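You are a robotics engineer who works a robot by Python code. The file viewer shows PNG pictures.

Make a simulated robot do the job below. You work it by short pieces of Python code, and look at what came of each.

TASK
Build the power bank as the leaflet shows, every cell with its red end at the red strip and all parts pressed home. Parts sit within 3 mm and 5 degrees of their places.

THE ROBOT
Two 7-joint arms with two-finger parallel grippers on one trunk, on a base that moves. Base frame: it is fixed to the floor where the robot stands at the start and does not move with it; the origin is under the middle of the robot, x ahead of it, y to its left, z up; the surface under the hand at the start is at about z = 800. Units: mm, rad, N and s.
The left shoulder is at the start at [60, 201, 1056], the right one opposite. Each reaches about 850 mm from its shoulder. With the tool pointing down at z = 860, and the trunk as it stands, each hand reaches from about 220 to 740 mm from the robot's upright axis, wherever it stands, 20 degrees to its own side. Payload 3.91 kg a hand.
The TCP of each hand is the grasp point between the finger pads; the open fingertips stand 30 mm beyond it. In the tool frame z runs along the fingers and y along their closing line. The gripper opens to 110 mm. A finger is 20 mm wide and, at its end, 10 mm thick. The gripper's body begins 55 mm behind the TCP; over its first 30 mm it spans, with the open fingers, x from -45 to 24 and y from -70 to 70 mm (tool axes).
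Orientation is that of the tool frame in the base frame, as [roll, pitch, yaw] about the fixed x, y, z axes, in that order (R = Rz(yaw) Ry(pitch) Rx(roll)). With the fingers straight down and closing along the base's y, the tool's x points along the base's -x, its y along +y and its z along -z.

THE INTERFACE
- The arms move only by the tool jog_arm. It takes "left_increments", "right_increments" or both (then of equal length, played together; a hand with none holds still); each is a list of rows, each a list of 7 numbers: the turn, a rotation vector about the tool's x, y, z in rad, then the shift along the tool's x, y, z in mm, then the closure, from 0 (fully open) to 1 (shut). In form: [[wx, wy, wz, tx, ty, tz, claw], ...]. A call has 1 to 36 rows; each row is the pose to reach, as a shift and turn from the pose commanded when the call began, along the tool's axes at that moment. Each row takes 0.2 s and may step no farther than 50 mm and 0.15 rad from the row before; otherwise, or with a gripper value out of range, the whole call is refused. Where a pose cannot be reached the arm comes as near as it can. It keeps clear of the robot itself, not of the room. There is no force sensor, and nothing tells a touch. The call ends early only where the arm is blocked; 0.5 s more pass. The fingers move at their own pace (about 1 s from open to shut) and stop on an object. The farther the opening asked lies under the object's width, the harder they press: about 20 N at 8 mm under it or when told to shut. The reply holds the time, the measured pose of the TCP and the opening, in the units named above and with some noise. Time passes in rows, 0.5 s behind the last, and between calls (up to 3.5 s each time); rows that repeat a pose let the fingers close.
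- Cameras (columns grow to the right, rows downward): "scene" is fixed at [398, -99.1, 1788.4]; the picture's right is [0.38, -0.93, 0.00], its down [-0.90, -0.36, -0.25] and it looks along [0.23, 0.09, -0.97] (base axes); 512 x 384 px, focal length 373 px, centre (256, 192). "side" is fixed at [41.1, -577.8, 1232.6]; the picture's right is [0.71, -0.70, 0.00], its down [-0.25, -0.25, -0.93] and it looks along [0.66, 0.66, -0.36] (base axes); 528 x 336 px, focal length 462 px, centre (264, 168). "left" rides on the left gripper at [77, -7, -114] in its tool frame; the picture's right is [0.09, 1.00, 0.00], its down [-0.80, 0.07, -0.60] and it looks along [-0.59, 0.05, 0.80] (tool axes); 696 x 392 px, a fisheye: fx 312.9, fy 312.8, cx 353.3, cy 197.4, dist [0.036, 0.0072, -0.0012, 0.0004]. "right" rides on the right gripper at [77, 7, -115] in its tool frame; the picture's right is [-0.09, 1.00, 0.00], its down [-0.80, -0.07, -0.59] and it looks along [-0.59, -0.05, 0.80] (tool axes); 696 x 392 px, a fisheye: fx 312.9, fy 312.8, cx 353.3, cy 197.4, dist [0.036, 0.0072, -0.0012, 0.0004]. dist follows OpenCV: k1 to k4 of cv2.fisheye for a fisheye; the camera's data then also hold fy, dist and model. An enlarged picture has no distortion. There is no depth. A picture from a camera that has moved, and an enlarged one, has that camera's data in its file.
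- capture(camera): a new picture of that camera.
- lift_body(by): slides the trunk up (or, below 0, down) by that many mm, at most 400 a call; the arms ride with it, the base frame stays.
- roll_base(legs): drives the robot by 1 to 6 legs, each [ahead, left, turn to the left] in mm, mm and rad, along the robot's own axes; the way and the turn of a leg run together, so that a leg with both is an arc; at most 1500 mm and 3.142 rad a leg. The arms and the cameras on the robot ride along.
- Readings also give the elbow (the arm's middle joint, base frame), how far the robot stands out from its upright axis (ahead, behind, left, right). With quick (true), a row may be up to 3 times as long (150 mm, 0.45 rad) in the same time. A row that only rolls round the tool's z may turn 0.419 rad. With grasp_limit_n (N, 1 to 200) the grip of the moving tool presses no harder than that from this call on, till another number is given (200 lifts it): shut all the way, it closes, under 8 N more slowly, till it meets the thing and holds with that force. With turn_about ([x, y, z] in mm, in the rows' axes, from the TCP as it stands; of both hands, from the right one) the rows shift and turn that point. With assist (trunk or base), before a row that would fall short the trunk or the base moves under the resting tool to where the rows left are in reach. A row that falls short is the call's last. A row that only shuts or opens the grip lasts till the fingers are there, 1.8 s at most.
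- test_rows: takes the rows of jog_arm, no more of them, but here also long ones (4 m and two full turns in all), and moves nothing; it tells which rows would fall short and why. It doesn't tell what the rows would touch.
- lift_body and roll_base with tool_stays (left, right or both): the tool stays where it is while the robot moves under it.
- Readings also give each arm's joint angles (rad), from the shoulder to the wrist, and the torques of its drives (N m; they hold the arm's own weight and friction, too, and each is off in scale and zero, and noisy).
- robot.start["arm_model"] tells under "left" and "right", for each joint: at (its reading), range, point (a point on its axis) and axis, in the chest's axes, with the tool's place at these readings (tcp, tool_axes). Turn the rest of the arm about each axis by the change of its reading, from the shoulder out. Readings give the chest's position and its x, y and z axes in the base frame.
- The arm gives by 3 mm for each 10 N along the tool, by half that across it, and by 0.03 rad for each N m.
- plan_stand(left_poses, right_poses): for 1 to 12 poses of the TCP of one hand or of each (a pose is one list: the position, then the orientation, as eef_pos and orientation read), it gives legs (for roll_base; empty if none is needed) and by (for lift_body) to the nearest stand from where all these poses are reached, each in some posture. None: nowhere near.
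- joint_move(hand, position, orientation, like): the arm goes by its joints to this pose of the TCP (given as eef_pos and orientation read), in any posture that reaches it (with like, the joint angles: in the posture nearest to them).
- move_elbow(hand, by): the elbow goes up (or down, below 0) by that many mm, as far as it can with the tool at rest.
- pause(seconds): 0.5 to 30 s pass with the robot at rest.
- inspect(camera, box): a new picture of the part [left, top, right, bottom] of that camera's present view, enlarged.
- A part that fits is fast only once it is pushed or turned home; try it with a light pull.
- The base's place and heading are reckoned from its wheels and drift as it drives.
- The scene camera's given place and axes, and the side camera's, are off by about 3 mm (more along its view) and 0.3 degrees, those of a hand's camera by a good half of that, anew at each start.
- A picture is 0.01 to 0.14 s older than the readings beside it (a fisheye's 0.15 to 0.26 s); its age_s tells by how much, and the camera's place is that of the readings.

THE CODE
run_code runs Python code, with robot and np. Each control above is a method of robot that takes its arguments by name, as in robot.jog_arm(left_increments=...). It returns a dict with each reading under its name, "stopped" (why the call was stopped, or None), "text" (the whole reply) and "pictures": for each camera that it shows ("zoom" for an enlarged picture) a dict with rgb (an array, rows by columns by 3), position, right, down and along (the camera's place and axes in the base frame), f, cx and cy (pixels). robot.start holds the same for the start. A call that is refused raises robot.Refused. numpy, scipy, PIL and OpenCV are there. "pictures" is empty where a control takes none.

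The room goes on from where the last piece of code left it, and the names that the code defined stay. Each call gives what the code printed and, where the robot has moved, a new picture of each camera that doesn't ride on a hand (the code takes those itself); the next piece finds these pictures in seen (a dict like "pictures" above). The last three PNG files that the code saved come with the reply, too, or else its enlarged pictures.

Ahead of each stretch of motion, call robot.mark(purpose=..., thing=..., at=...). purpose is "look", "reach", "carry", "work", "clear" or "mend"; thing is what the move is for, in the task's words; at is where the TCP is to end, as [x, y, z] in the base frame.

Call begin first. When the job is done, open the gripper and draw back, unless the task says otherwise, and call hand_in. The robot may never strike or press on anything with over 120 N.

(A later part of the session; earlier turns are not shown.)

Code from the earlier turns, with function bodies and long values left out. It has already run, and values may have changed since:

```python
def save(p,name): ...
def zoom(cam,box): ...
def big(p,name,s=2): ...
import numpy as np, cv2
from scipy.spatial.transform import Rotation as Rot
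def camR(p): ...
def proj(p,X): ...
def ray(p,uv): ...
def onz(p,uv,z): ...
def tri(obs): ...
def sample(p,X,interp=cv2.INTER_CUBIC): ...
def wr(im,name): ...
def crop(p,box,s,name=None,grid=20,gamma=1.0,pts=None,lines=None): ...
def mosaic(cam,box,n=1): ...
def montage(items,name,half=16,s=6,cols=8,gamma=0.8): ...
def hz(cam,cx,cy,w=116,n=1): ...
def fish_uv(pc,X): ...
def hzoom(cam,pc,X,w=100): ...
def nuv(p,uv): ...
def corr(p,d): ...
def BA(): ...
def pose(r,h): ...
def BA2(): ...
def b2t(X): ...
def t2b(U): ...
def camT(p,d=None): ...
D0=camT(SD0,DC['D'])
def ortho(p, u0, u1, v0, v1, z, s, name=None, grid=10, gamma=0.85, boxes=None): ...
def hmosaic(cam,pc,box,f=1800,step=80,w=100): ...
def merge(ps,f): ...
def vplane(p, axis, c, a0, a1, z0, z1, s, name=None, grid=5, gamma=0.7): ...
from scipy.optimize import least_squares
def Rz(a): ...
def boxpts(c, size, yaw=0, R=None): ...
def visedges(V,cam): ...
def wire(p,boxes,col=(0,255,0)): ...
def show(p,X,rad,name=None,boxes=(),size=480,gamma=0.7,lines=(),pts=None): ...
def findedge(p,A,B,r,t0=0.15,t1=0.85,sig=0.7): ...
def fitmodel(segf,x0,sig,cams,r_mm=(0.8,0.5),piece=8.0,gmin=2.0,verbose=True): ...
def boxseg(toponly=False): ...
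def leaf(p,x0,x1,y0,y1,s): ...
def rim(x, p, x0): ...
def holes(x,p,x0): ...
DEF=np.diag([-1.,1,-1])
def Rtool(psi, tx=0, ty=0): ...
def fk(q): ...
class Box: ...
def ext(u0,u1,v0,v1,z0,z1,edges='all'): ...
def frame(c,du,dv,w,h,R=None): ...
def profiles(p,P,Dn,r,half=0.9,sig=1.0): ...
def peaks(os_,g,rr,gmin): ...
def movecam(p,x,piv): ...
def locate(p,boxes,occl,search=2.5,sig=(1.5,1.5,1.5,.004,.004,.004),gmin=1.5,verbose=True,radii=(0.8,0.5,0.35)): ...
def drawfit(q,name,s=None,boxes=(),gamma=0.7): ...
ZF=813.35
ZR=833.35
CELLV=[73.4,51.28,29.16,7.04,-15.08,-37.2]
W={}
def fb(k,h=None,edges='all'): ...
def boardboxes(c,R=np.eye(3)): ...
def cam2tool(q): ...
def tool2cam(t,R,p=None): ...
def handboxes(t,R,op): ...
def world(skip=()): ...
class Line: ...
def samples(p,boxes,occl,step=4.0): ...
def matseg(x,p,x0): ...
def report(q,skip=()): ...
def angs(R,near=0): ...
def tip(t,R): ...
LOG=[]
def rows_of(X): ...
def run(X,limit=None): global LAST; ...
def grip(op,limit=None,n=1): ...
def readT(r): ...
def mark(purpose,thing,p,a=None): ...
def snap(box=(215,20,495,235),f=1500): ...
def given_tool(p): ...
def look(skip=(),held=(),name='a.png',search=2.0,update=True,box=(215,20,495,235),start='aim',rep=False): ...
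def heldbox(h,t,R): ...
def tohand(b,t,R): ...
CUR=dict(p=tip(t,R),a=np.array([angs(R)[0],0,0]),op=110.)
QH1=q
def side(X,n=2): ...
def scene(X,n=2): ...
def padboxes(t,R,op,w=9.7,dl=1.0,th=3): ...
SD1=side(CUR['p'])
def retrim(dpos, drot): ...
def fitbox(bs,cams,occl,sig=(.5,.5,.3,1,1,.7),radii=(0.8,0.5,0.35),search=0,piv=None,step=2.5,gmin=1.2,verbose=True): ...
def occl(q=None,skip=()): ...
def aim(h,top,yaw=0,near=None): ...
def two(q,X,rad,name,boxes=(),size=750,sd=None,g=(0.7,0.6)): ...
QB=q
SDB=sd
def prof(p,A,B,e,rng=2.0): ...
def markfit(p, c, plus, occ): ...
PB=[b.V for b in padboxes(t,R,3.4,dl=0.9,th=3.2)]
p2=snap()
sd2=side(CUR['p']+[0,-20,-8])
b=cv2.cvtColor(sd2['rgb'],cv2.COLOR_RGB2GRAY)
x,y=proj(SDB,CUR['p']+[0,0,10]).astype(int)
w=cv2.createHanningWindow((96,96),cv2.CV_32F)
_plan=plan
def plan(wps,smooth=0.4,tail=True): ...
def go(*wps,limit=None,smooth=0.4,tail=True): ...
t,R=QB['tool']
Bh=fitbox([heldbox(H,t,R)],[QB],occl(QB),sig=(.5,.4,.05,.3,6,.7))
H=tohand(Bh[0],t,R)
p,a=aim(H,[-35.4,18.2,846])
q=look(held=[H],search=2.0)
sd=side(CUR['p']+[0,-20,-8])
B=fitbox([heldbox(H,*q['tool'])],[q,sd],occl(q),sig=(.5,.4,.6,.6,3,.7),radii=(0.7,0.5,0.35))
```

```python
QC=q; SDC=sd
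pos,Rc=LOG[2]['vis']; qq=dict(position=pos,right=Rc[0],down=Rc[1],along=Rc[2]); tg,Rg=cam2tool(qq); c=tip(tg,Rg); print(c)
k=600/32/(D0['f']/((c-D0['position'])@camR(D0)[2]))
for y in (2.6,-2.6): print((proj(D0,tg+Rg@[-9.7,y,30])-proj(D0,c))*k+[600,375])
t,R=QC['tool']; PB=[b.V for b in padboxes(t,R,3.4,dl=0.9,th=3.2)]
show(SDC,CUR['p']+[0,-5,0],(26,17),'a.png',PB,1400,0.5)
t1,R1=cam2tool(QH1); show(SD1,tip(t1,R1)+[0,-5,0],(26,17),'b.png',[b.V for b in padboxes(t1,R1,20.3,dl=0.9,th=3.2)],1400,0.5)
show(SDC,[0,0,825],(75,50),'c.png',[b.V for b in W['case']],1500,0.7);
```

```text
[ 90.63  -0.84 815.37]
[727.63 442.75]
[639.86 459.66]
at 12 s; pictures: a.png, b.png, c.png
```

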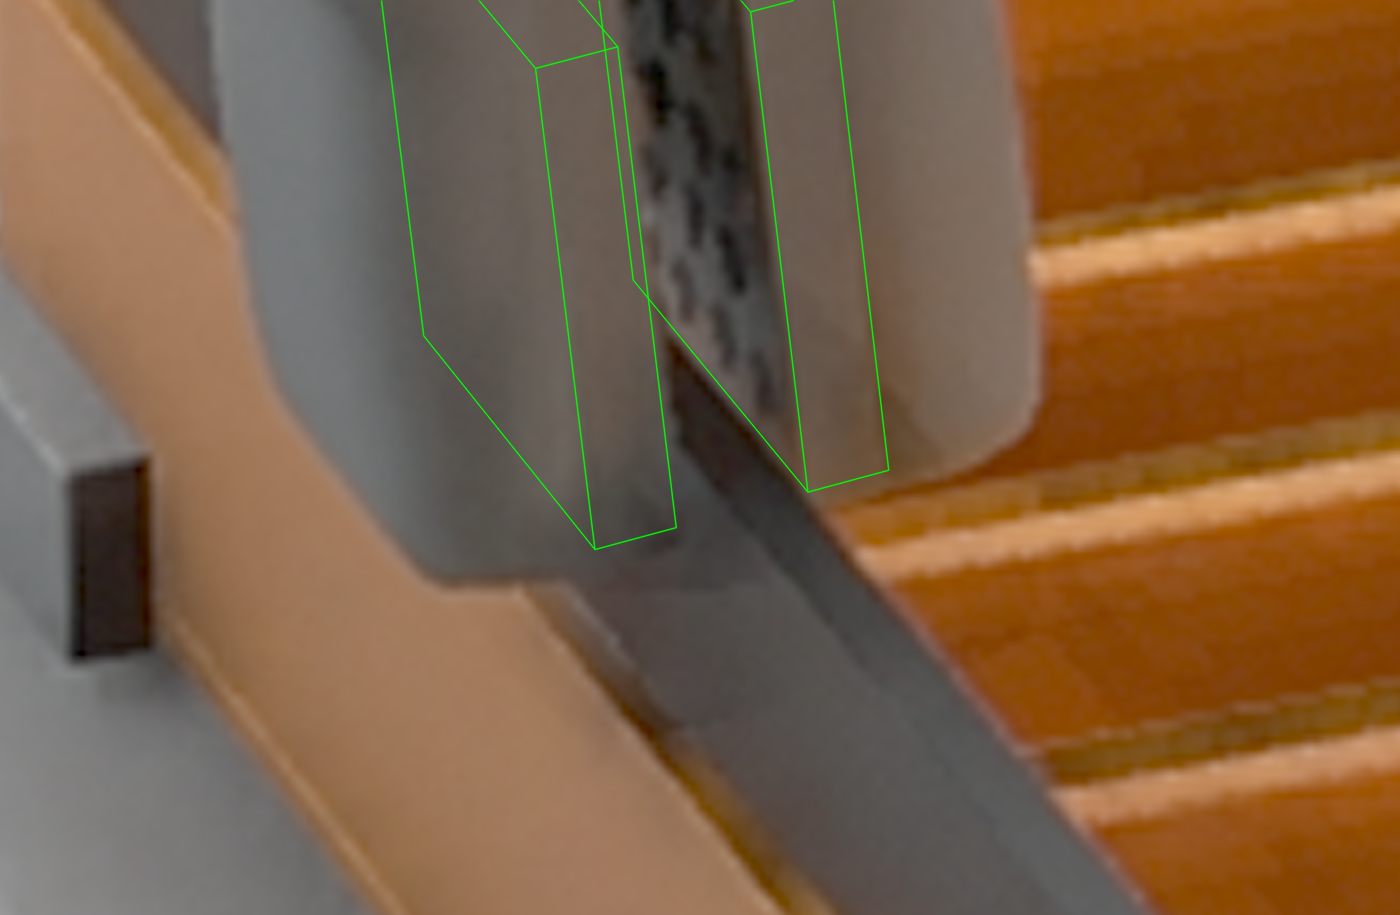

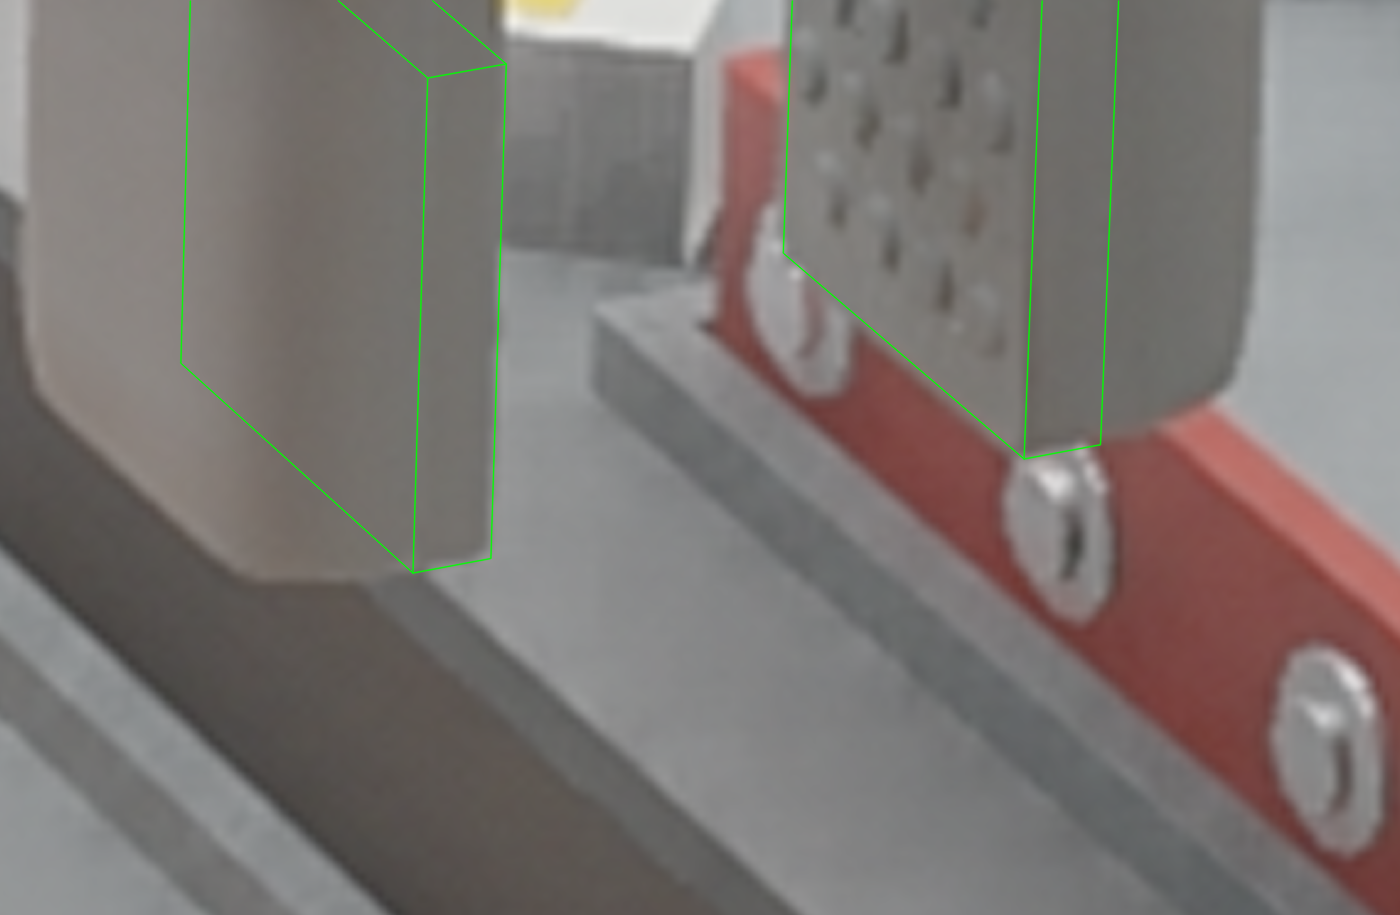

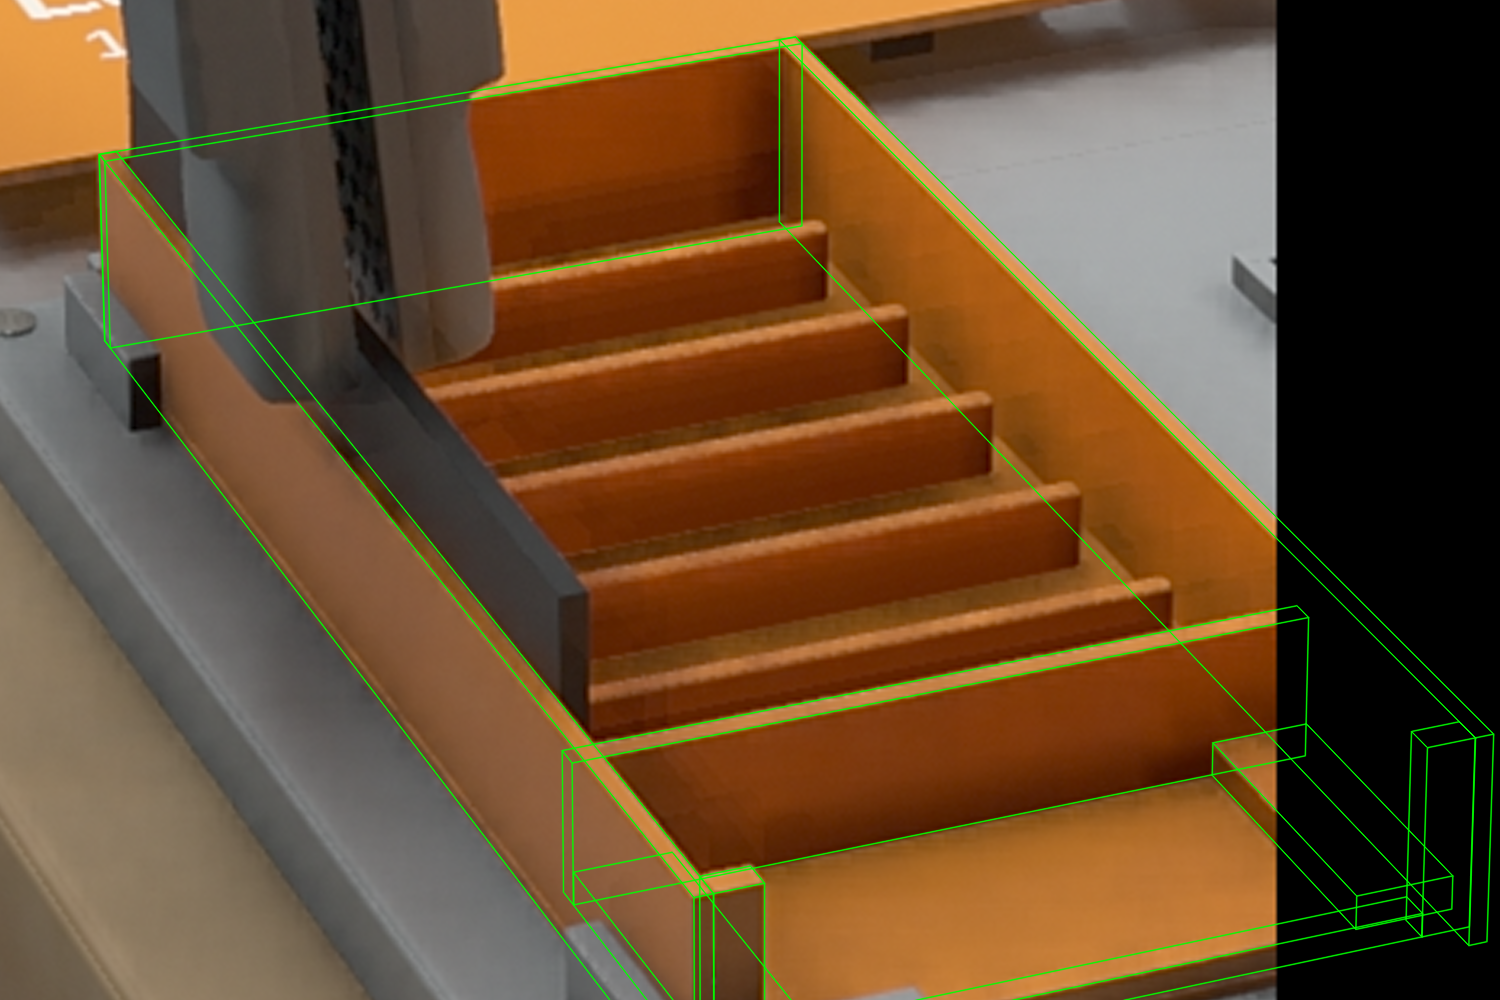

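```python
MKP=[np.array([24.02,v+dv,ZF+.1]) for v,dv in zip(CELLV,(-.04,.07,-.02,-.07,-.07,-.06))]; MKP+=[np.array([-24.11,m[1],m[2]]) for m in MKP]
def markobs(q,hb):
    occ=[(b,0) for b in W['case']+W['ribs']]+[(b,1) for b in hb]; O={}
    for i,c in enumerate(MKP):
        x=markfit(q,c,i<6,occ)
        if x is not None and abs(x[2]-.87)<.1 and abs(x[3]-4.47)<.15: O[i]=proj(q,c+[x[0],x[1],0])
    return O
for nm,qq in (('QB',QB),('QC',QC)):
    O=markobs(qq,handboxes(*qq['tool'],3.4)); piv=qq['position']
    s=least_squares(lambda x:np.concatenate([proj(movecam(qq,x*[1,1,1,.01,.01,.01],piv),MKP[i])-O[i] for i in O]),np.zeros(6))
    q3=movecam(qq,s.x*[1,1,1,.01,.01,.01],piv); t3,R3=cam2tool(q3); print(nm,len(O),'res px',np.abs(s.fun).max(),'cam',q3['position'],'was',piv,'tip',tip(t3,R3),angs(R3,-90))
    print(' far rim about 39.1',prof(q3,[39.1,-20,ZR],[39.1,20,ZR],[1,0,0]))
    print(' near rim about -39.1',prof(q3,[-39.1,45,ZR],[-39.1,75,ZR],[1,0,0]))
    print(' end rim about 84.25',prof(q3,[-20,84.25,ZR],[20,84.25,ZR],[0,1,0]))
    print(' partition about -48.2',prof(q3,[10,-48.2,828.45],[30,-48.2,828.45],[0,1,0],3))
    print(' floor/far wall about 38.1',prof(q3,[38.1,68,ZF],[38.1,78,ZF],[1,0,0]))
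    print(' stand about 85.25',prof(q3,[85.25,-60,806.3],[85.25,-30,806.3],[1,0,0]))
```

```text
QB 9 res px 0.16996316735355776 cam [-44.16  95.16 996.14] was [-42.59  96.55 995.57] tip [-35.6   17.79 851.95] [-89.92  -0.15  -0.24]
 far rim about 39.1 [(np.float64(-0.82), 146), (np.float64(1.08), 217), (np.float64(1.92), 27)]
 near rim about -39.1 [(np.float64(-1.78), 62), (np.float64(-1.5), 258), (np.float64(-1.08), 155), (np.float64(-0.6), 37), (np.float64(0.62), 286)]
 end rim about 84.25 [(np.float64(-1.84), 13), (np.float64(-1.48), 54), (np.float64(-1.22), 417), (np.float64(0.28), 19), (np.float64(0.54), 139), (np.float64(0.74), 209), (np.float64(1.44), 89), (np.float64(1.9), 224)]
 partition about -48.2 [(np.float64(-1.7), 101), (np.float64(0.4), 18), (np.float64(0.94), 176)]
 floor/far wall about 38.1 [(np.float64(-1.7), 17), (np.float64(-0.28), 32), (np.float64(0.12), 141), (np.float64(0.46), 51)]
 stand about 85.25 [(np.float64(-1.9), 160), (np.float64(-1.52), 14), (np.float64(0.58), 216), (np.float64(1.1), 18), (np.float64(1.52), 15), (np.float64(1.7), 17), (np.float64(1.86), 18)]
QC 9 res px 0.22413110377021894 cam [-58.66  93.73 985.04] was [-57.49  94.56 985.18] tip [-35.96  17.14 841.97] [-90.08  -5.86   0.09]
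 far rim about 39.1 [(np.float64(-0.72), 216), (np.float64(1.22), 294), (np.float64(1.78), 15)]
 near rim about -39.1 [(np.float64(-1.9), 12), (np.float64(-0.94), 160), (np.float64(-0.58), 62), (np.float64(0.78), 160), (np.float64(1.0), 148), (np.float64(1.24), 62), (np.float64(1.58), 70)]
 end rim about 84.25 [(np.float64(-1.86), 12), (np.float64(-1.46), 35), (np.float64(-1.2), 360), (np.float64(0.74), 201), (np.float64(1.38), 86), (np.float64(1.82), 234)]
 partition about -48.2 [(np.float64(-1.76), 115), (np.float64(0.38), 20), (np.float64(0.92), 191)]
 floor/far wall about 38.1 [(np.float64(-1.7), 12), (np.float64(0.12), 152), (np.float64(0.48), 41)]
 stand about 85.25 [(np.float64(-1.82), 23), (np.float64(0.74), 278)]
at 12 s; pictures: none, as the robot has not moved
```

```python
src7='''
def fingerlines(t,R,op,cam):
    L=[]; o=R.T@(np.asarray(cam)-t); P=lambda x,y,z:t+R@[x,y,z]
    sx=np.sign(o[0])
    for s in(1,-1):
        if abs(o[0])>60: L.append(Line(P(sx*9.7,s*(op/2+1.6),FZ[0]),P(sx*9.7,s*(op/2+6.6),FZ[0])))
        if s*o[1]>op/2+60: L.append(Line(P(-6.5,s*(op/2+FZ[2]),FZ[1]),P(6.5,s*(op/2+FZ[2]),FZ[1])))
        elif s*o[1]<-60: L.append(Line(P(-8,s*(op/2+.9),FZ[1]),P(8,s*(op/2+.9),FZ[1])))
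    return L
def sideobs(sd,t,R,op,oc,r=1.2):
    L=fingerlines(t,R,op,sd['position']); hb=[(Box(b.c,b.size-[1.6,2.4,.5],R=b.R),0) for b in handboxes(t,R,op)[:4:2]]
    P,Dn,ID=samples(sd,L,oc+hb,step=2.0)
    if not len(P): return None
    k=sd['f']/((P-sd['position'])@camR(sd)[2]); m,n,os_,g=profiles(sd,P,Dn,r*k.max(),sig=0.8); o,ok=peaks(os_,g,r*k,2.0)
    return dict(L=((P-t)@R)[ok],tgt=(m+o[:,None]*n)[ok],n=n[ok],k=k[ok],ID=ID[ok],off=(o/k*np.sign(n[:,1]))[ok])
def look(skip=(),held=(),name='a.png',search=2.0,update=True,box=(215,20,495,235),rep=False,useside=True,p=None,sd=None):
    p=p or snap(box); R=Rtool(*CUR['a']); t=CUR['p']-30*R[:,2]; op=CUR.get('opm',CUR['op'])
    q=tool2cam(t,R,p); wb=world(skip)
    for it in range(2):
        ow=[(b,0) for b in wb]; oh=[(heldbox(h,t,R),0.6) for h in held]; oc=ow+[(b,1.0) for b in handboxes(t,R,op)]+oh
        q=locate(q,wb,oc,search=search if it==0 else 0,sig=(2,2,2,.01,.01,.01),verbose=False,radii=(0.8,0.6,0.4) if it==0 else (0.45,0.35)); t,R=cam2tool(q)
    f=q['fit']; th=tip(t,R); msg='edges %d med %.2f'%(len(f['res']),np.median(np.abs(f['res'])))
    if useside:
        sd=sd or side(th); q['sd']=sd; piv=th; sg=np.array([1,1,1,.01,.01,.01]); q0=q
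        for it in range(2):
            so=sideobs(sd,t,R,op,ow+oh,1.3 if it==0 else 0.7)
            if so is None or len(so['k'])<3: msg+=' | no side'; break
            if it==0: msg+=' | side lower by '+str([(int(i),round(float(np.median(so['off'][so['ID']==i])),2)) for i in np.unique(so['ID'])])
            wh=np.sqrt(12/len(f['res'])); ws=np.sqrt(3/len(so['k']))
            def F(y):
                qq=movecam(q0,y*sg,piv); tt,RR=cam2tool(qq); c=lambda r:np.sign(r)*np.sqrt(2.25*np.log1p(r*r/2.25))
                a=((proj(qq,f['P'])-f['tgt'])*f['n']).sum(1)/f['k']/0.1; b=((proj(sd,so['L']@RR.T+tt)-so['tgt'])*so['n']).sum(1)/so['k']/0.12
                return np.r_[c(a)*wh,b/np.sqrt(1+(b/8)**2)*ws,y*0.5]
            s=least_squares(F,np.zeros(6)); q=movecam(q0,s.x*sg,piv); t,R=cam2tool(q)
        msg+=' shift '+str(tip(t,R)-th)
    a=angs(R,CUR['a'][0]); print(msg); print('SEEN tip',tip(t,R),'ang',a,'| minus aim',tip(t,R)-CUR['p'],a-CUR['a'])
    if LOG: LOG[-1]['vis']=(np.asarray(q['position']).copy(),camR(q))
    if update: CUR['p']=tip(t,R); CUR['a']=a
    if rep: report(q,skip)
    q['tool']=(t,R)
    if name: drawfit(q,name,boxes=[heldbox(h,t,R) for h in held],s=0.7)
    return q
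'''
open('geo.py','a').write(src7); exec(src7)
FZ=[30,30,9.2]
t1,R1=cam2tool(QH1); so=sideobs(SD1,t1,R1,20.3,[],1.5); print([(i,so['off'][so['ID']==i]) for i in np.unique(so['ID'])])
ZMK=813.12; mv=[v+dv+0.33*(v+160)/980 for v,dv in zip(CELLV,(-.04,.07,-.02,-.07,-.07,-.06))]
W['marks']=[]
for v in mv:
    W['marks']+=[Box([-24.07,v,ZMK],[1.7,9,0])]+[Line([24.07+s*.88,v+e*1.2,ZMK],[24.07+s*.88,v+e*4.3,ZMK]) for s in(1,-1) for e in(1,-1)]+[Line([24.07+e*1.2,v+s*.88,ZMK],[24.07+e*4.3,v+s*.88,ZMK]) for s in(1,-1) for e in(1,-1)]
q=look(held=[H],p=QC,sd=SDC,search=1,update=False,name=None)
```

```text
[(np.int64(0), array([-0.1 , -0.13])), (np.int64(1), array([0.26, 0.28, 0.28, 0.26, 0.24, 0.28, 1.12])), (np.int64(2), array([0.23])), (np.int64(3), array([0.72, 0.76, 0.77, 0.77, 0.77, 0.77]))]
edges 142 med 0.04 | side lower by [(0, 1.02), (3, 1.13)] shift [-0.35 -0.01 -1.18]
SEEN tip [-36.26  17.4  840.87] ang [-90.19  -6.62  -0.01] | minus aim [-0.31 -0.06 -1.34] [ 0.05 -1.13  0.08]
at 12 s; pictures: none, as the robot has not moved
```

```python
s=src7.replace("elif s*o[1]<-60: L.append(Line(P(-8,s*(op/2+.9),FZ[1]),P(8,s*(op/2+.9),FZ[1])))","elif s*o[1]<-60: L.append(Line(P(-8,s*(op/2+FZ[3]),FZ[1]),P(8,s*(op/2+FZ[3]),FZ[1])))")
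s=s.replace("c(a)*wh","(a-f['res']/0.1)*wh/np.sqrt(1+(f['res']/.15)**2)").replace("np.sqrt(12/len(f['res']))","np.sqrt(25/len(f['res']))")
src7=s; open('geo.py','a').write(src7); exec(src7)
FZ=[30,30,10.2,0.6]
q=look(p=QH1,sd=SD1,search=0,update=False,name=None) if False else None
so=sideobs(SD1,t1,R1,20.3,[],1.0); print([(i,so['off'][so['ID']==i]) for i in np.unique(so['ID'])])
q=look(held=[H],p=QC,sd=SDC,search=1,update=False,name=None)
t,R=q['tool']; L=fingerlines(t,R,3.4,SDC['position'])
show(SDC,CUR['p']+[0,-5,0],(26,17),'a.png',[heldbox(H,t,R).V],1200,0.5,lines=[(l.A,l.B) for l in L])
B=fitbox([heldbox(H,t,R)],[q,SDC],occl(q),sig=(.5,.4,.6,.6,3,.7),radii=(0.7,0.5,0.35))
```

```text
[(np.int64(0), array([-0.1 , -0.13])), (np.int64(1), array([ 0.05,  0.07,  0.06,  0.06, -0.  , -0.  ,  0.78])), (np.int64(2), array([0.23])), (np.int64(3), array([0.02, 0.03, 0.03, 0.04, 0.04, 0.04]))]
edges 142 med 0.04 | side lower by [(0, 1.02), (3, 0.23)] shift [ 0.01 -0.02 -0.36]
SEEN tip [-35.9   17.38 841.69] ang [-90.19  -5.71   0.03] | minus aim [ 0.05 -0.08 -0.51] [ 0.04 -0.23  0.12]
fit n [35, 34] med 0.05 moved [ 0.1  -0.05 -0.74 -0.23  0.4  -0.09] -> top [-36.1   18.18 844.17] rpy [-0.01  0.29 -0.21]
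at 12 s; pictures: a.png
```

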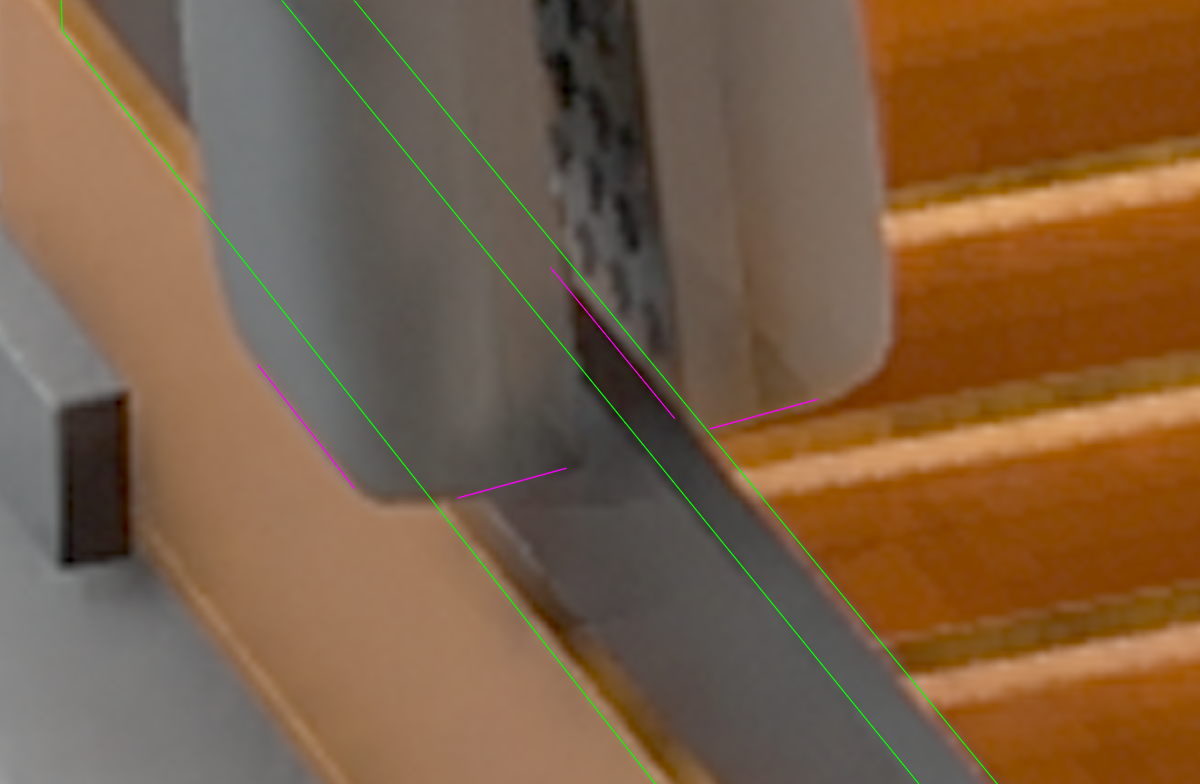

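```python
t,R=q['tool']; CUR['p']=tip(t,R); CUR['a']=angs(R,-90); H=tohand(B[0],t,R)
p,a=aim(H,[-36.1,18.2,836.7]); a=CUR['a']+[0.15,0,0]; print(p,a)
mark('carry','black strip',p,a)
go(dict(p=p,a=a,v=18))
q=look(held=[H],search=1.2,name=None)
B=fitbox([heldbox(H,*q['tool'])],[q,side(CUR['p']+[0,-20,0])],occl(q),sig=(.5,.4,.4,.5,2,.5),radii=(0.6,0.5,0.35))
two(q,CUR['p']+[0,20,-4],(45,45),'a.png',B)
```

```text
[-35.88  17.41 834.22] [-90.04  -5.71   0.03]
6 rows, t=13.5 stopped: None | aim [-35.88  17.41 834.22] [-90.04  -5.71   0.03] | read [-33.4   16.45 835.35] [-90.13  -5.65   0.34] open 3.4 chest z 1055.9 torq [-2.34, -9.84, 1.19, -3.23, 0.02, 0.05, -0.03]
edges 136 med 0.03 | side lower by [(0, 0.01), (2, -0.12), (3, -0.1)] shift [ 0.01 -0.    0.11]
SEEN tip [-35.91  17.3  834.36] ang [-90.19  -5.68   0.1 ] | minus aim [-0.02 -0.11  0.14] [-0.14  0.04  0.07]
fit n [35, 30] med 0.05 moved [-0.02 -0.    0.12 -0.26 -0.21 -0.04] -> top [-36.12  18.08 836.97] rpy [-0.19  0.11 -0.25]
at 14 s; pictures: scene, side, a.png
```

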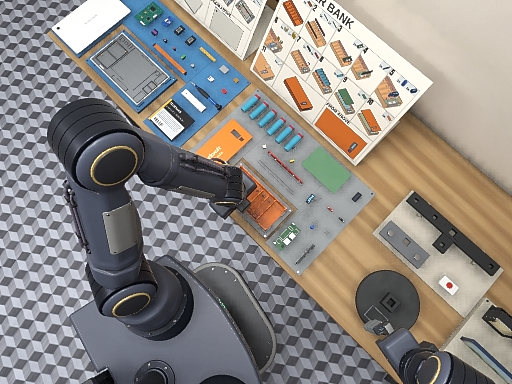

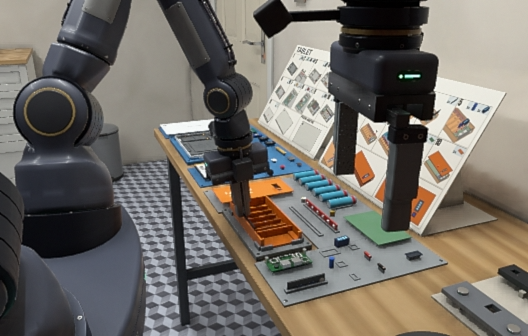

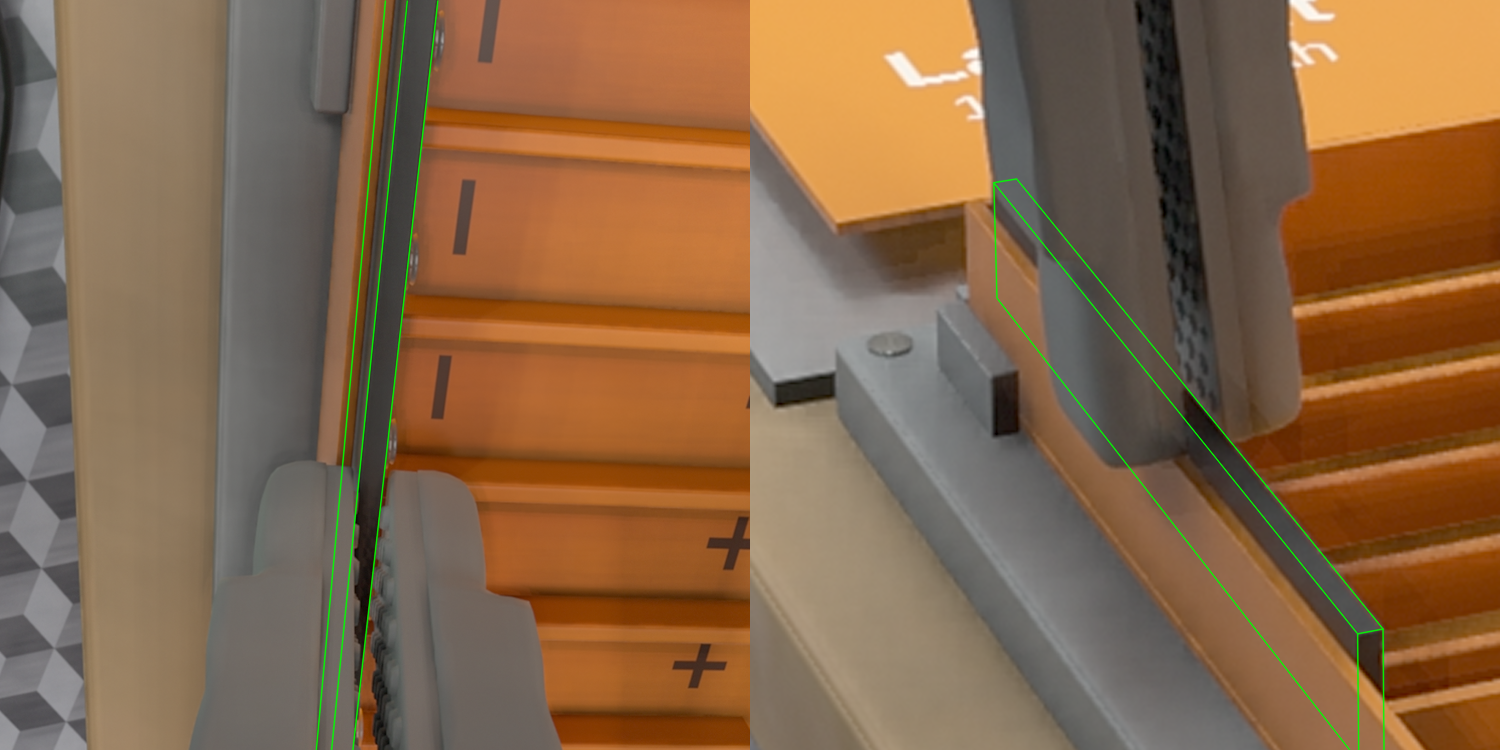

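```python
grip(10)
q=look(search=1.0,name=None,update=True)
sd=side([-36,0,829]); 
B=fitbox([Box([-36.2,18.2,829.3],[3,128.1,15.9])],[q,sd],occl(q),sig=(.6,.8,1.5,.5,3,.5),search=1.5,radii=(0.6,0.5,0.35))
two(q,[-36,50,829],(30,40),'a.png',B,sd=sd); show(sd,[-36,-30,829],(30,20),'b.png',[B[0].V],1000,0.6);
```

```text
1 rows, t=14.4 stopped: None | aim [-35.91  17.3  834.36] [-90.19  -5.68   0.1 ] | read [-33.2   16.32 835.04] [-90.13  -5.53   0.29] open 9.8 chest z 1055.9 torq [-2.71, -9.86, 1.17, -3.17, 0.07, 0.04, -0.07]
edges 138 med 0.03 | side lower by [(0, -0.21), (1, -0.19), (2, -0.42), (3, 0.08)] shift [-0.03  0.02  0.24]
SEEN tip [-35.67  17.33 833.51] ang [-90.18  -5.83   0.04] | minus aim [ 0.23  0.04 -0.85] [ 0.   -0.16 -0.06]
fit n [31, 4] med 0.02 moved [-0.18 -0.21 -0.87  0.11  0.66 -0.18] -> top [-36.38  17.99 828.43] rpy [ 0.11  0.66 -0.18]
at 14 s; pictures: scene, side, a.png, b.png
```

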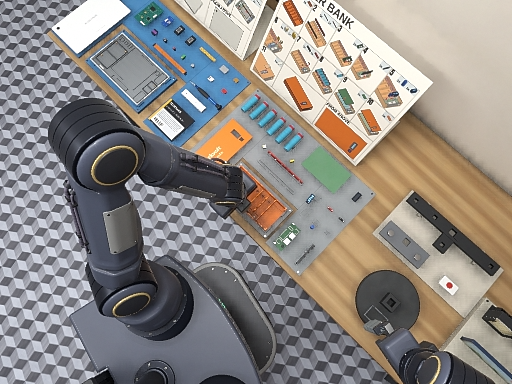

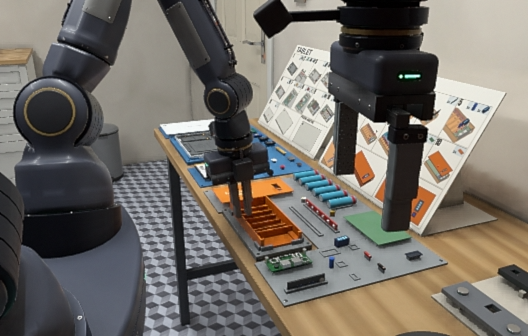

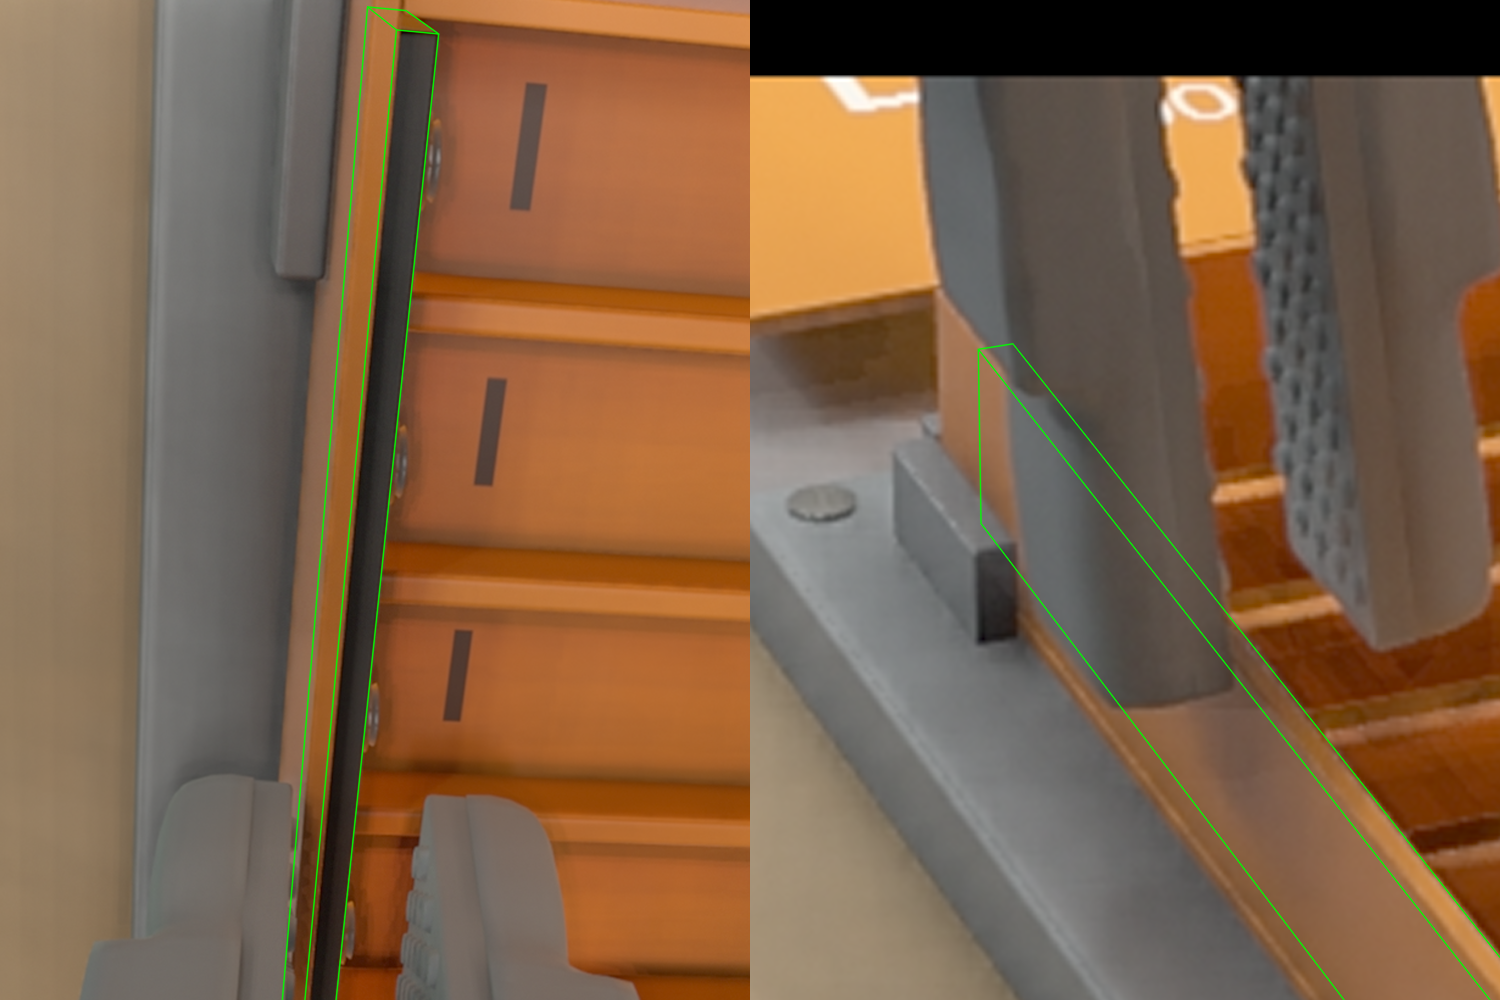

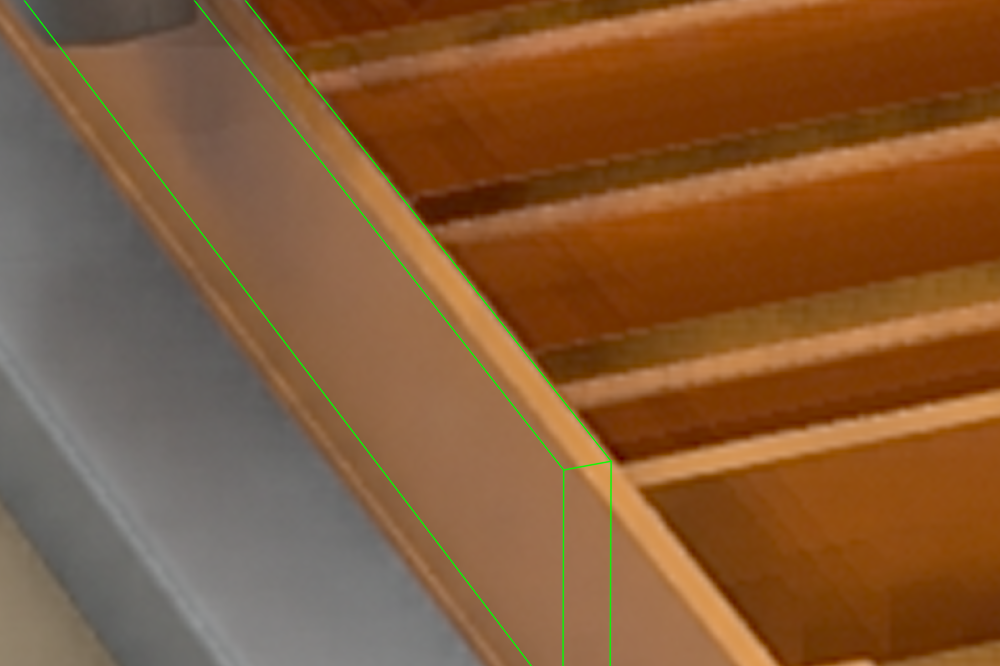

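```python
W['bstrip']=[Box([-36.35,18.0,829.1],[3,128.1,15.9],-0.15,'top')]
mark('work','black strip',[-42.1,18.1,824],-90)
go(dict(p=[-37.5,17.6,837],a=[-90,-3,0],v=40),dict(p=[-42.1,18.1,837.5],a=-90,v=40),dict(p=[-42.1,18.1,835],v=20),smooth=0.3)
q=look(search=1.5,name=None)
B=fitbox(W['bstrip'],[q],occl(q,['bstrip']),sig=(.4,.4,.2,.2,1,.3),radii=(0.5,0.35))
two(q,CUR['p']+[3,10,-4],(25,25),'a.png',B+padboxes(*q['tool'],10,dl=0),sd=q['sd'])
```

```text
5 rows, t=15.5 stopped: None | aim [-42.1  18.1 835. ] [-90.   0.   0.] | read [-39.41  17.07 834.7 ] [-89.79   0.03  -0.  ] open 9.8 chest z 1055.9 torq [-3.65, -9.76, 0.94, -2.86, -0.04, 0.01, 0.08]
edges 151 med 0.04 | side lower by [(0, 1.01), (1, 0.54), (2, 0.8), (3, 0.57)] shift [ 0.04 -0.07 -0.96]
SEEN tip [-41.74  19.18 835.33] ang [-89.73  -0.79  -0.2 ] | minus aim [0.36 1.08 0.33] [ 0.27 -0.79 -0.2 ]
fit n [21] med 0.01 moved [-0.09  0.07 -0.01 -0.01  0.04 -0.02] -> top [-36.44  18.07 829.09] rpy [-0.01  0.04 -0.17]
at 16 s; pictures: scene, side, a.png
```

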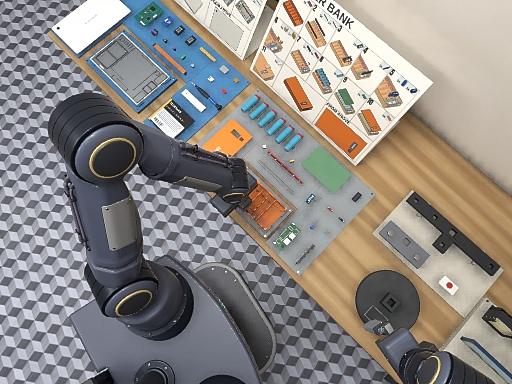

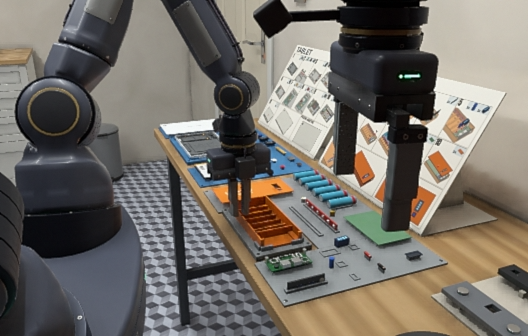

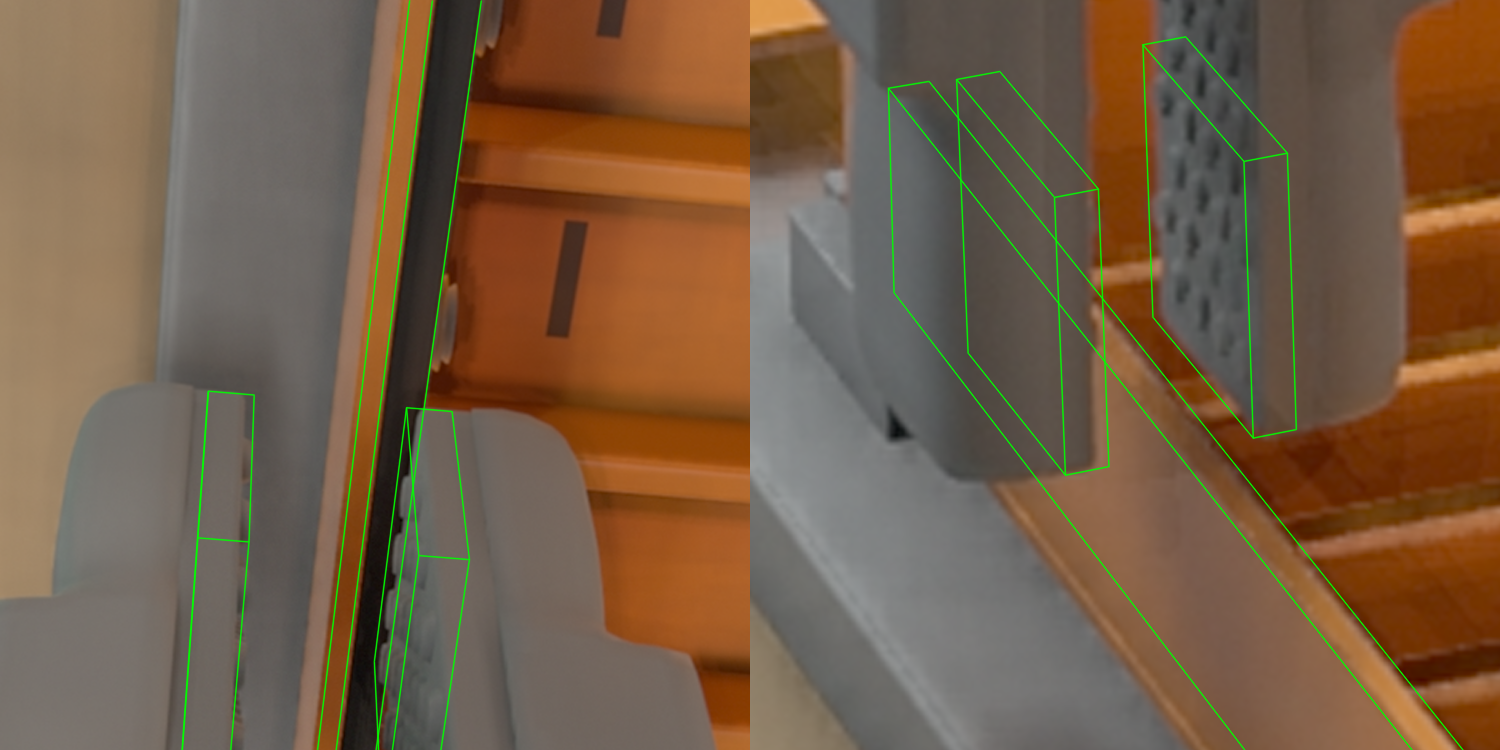

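```python
go(dict(p=[-42.05,CUR['p'][1],829.5],v=20),dict(dz=-6.4,v=14))
cmd=CUR['p'].copy(); CUR['p']=cmd+[0,0,5.5]
q=look(search=2,name=None,update=False); CUR['p']=cmd
B=fitbox(W['bstrip'],[q],occl(q,['bstrip']),sig=(.4,.4,.2,.2,1,.3),radii=(0.5,0.35))
two(q,tip(*q['tool'])+[3,10,0],(25,25),'a.png',[],sd=q['sd'])
```

```text
7 rows, t=17.0 stopped: None | aim [-42.05  19.18 823.1 ] [-89.73  -0.79  -0.2 ] | read [-41.39  18.46 829.1 ] [-89.73  -0.32   0.23] open 9.8 chest z 1055.6 torq [-2.22, -5.83, 0.37, -0.98, 0.12, -0.31, 0.01]
edges 128 med 0.04 | side lower by [(0, -0.02), (2, 0.11), (3, 0.02)] shift [ 0.   -0.   -0.05]
SEEN tip [-42.46  18.79 828.5 ] ang [-89.8   -0.43  -0.19] | minus aim [-0.41 -0.38 -0.1 ] [-0.07  0.37  0.01]
fit n [19] med 0.01 moved [-0.06  0.12 -0.02 -0.01  0.08 -0.01] -> top [-36.41  18.12 829.08] rpy [-0.01  0.08 -0.16]
at 17 s; pictures: scene, side, a.png
```

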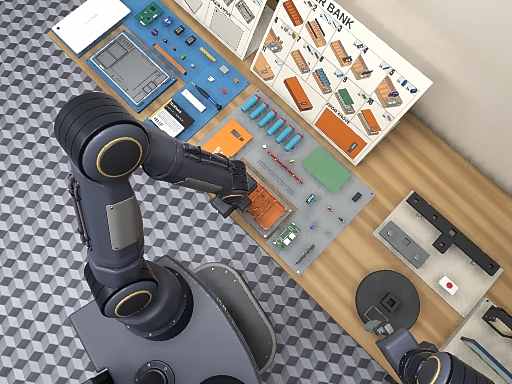

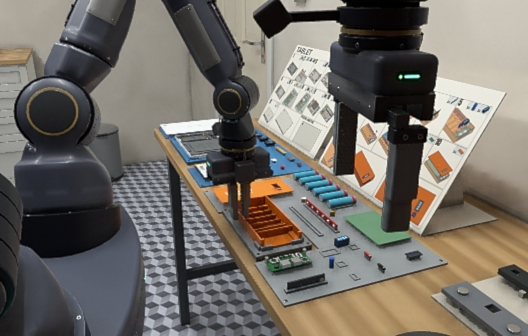

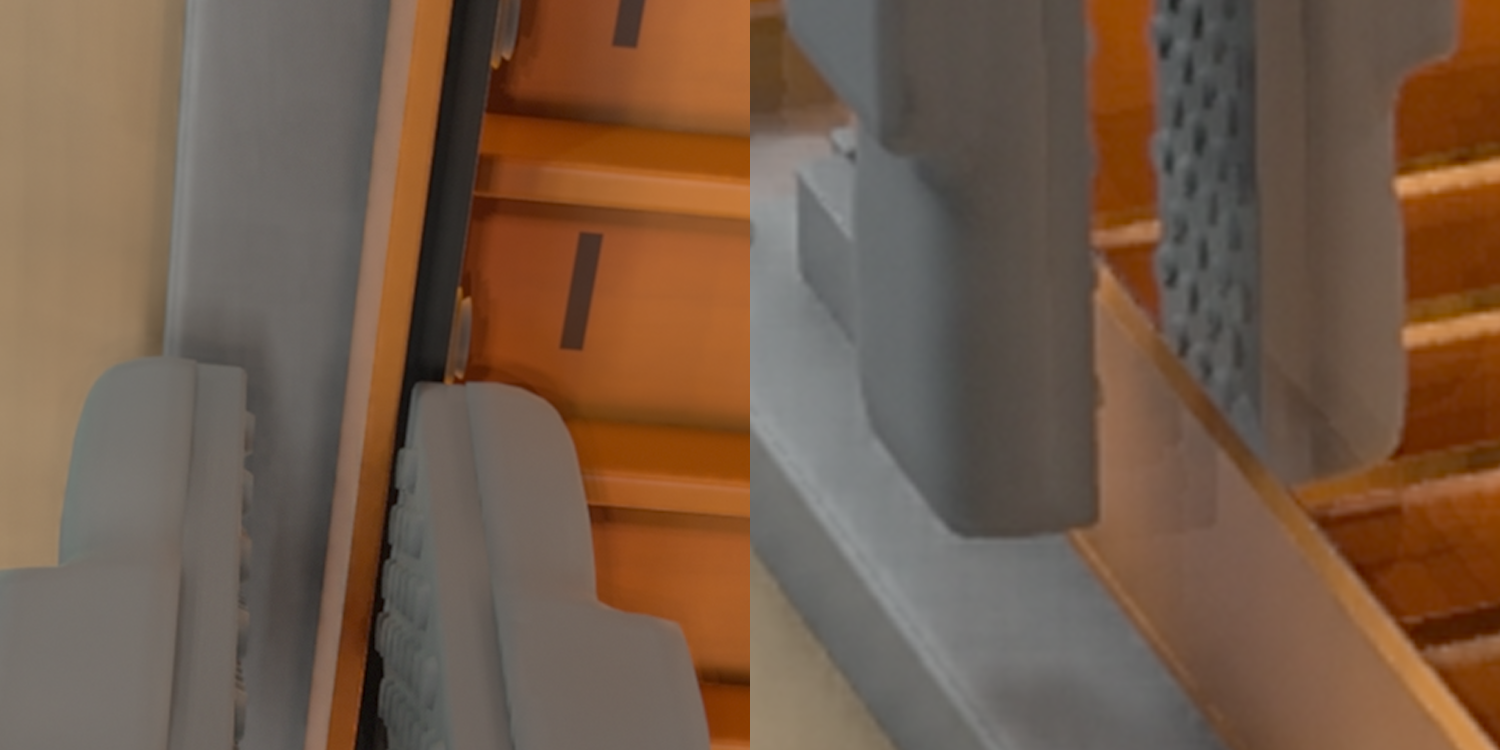

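```python
def force(r1,r0):
    q1=np.array(r1['left_joint angles']); J=np.stack([(fk(q1+1e-4*e)[0]+30*fk(q1+1e-4*e)[1][:,2]-fk(q1)[0]-30*fk(q1)[1][:,2])/1e-4/1000 for e in np.eye(7)],1)
    d=np.array(r1['left_joint torques'])-np.array(r0['left_joint torques']); return -np.linalg.lstsq(J.T,d,rcond=None)[0]
print('force',force(LOG[-1]['r'],LOG[-2]['r']))
go(dict(dz=-4.5,v=14),tail=False); print('force',force(LOG[-1]['r'],LOG[-3]['r']))
mark('reach','red strip',[125.46,0.1,828],-90)
go(dict(p=[-42,19,846],v=70),dict(p=[-25,17,856],a=-90),dict(p=[118,1,850],op=16),dict(p=[125.46,0.1,836],v=80),dict(p=[125.46,0.1,828],v=40))
q=look(search=2.5,rep=True)
```

```text
force [-0.14  1.01 14.71]
4 rows, t=17.9 stopped: None | aim [-42.05  19.18 818.6 ] [-89.73  -0.79  -0.2 ] | read [-41.29  18.33 828.9 ] [-89.79  -0.44   0.17] open 9.4 chest z 1056.7 torq [-1.51, -1.27, -0.16, 0.07, 0.08, -0.57, 0.06]
force [-2.27  2.65 32.1 ]
12 rows, t=20.4 stopped: None | aim [125.46   0.1  828.  ] [-90.   0.   0.] | read [126.66  -0.68 825.3 ] [-90.01   0.89   0.23] open 16.1 chest z 1054.8 torq [-4.76, -16.72, 1.84, -4.39, -0.02, -0.04, 0.01]
edges 169 med 0.05 | side lower by [(0, 0.1), (1, 0.36), (2, 0.15), (3, 0.21)] shift [-0.03 -0.03 -0.24]
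SEEN tip [125.36  -1.26 826.19] ang [-90.08   0.91  -0.11] | minus aim [-0.1  -1.36 -1.81] [-0.08  0.91 -0.11]
fuse(9) [ 0.01 -0.1 ]; pad(12) [-0.    0.01]; rstrip(32) [-0.  0.]; stands(116) [0.01 0.05]
at 20 s; pictures: scene, side, a.png
```

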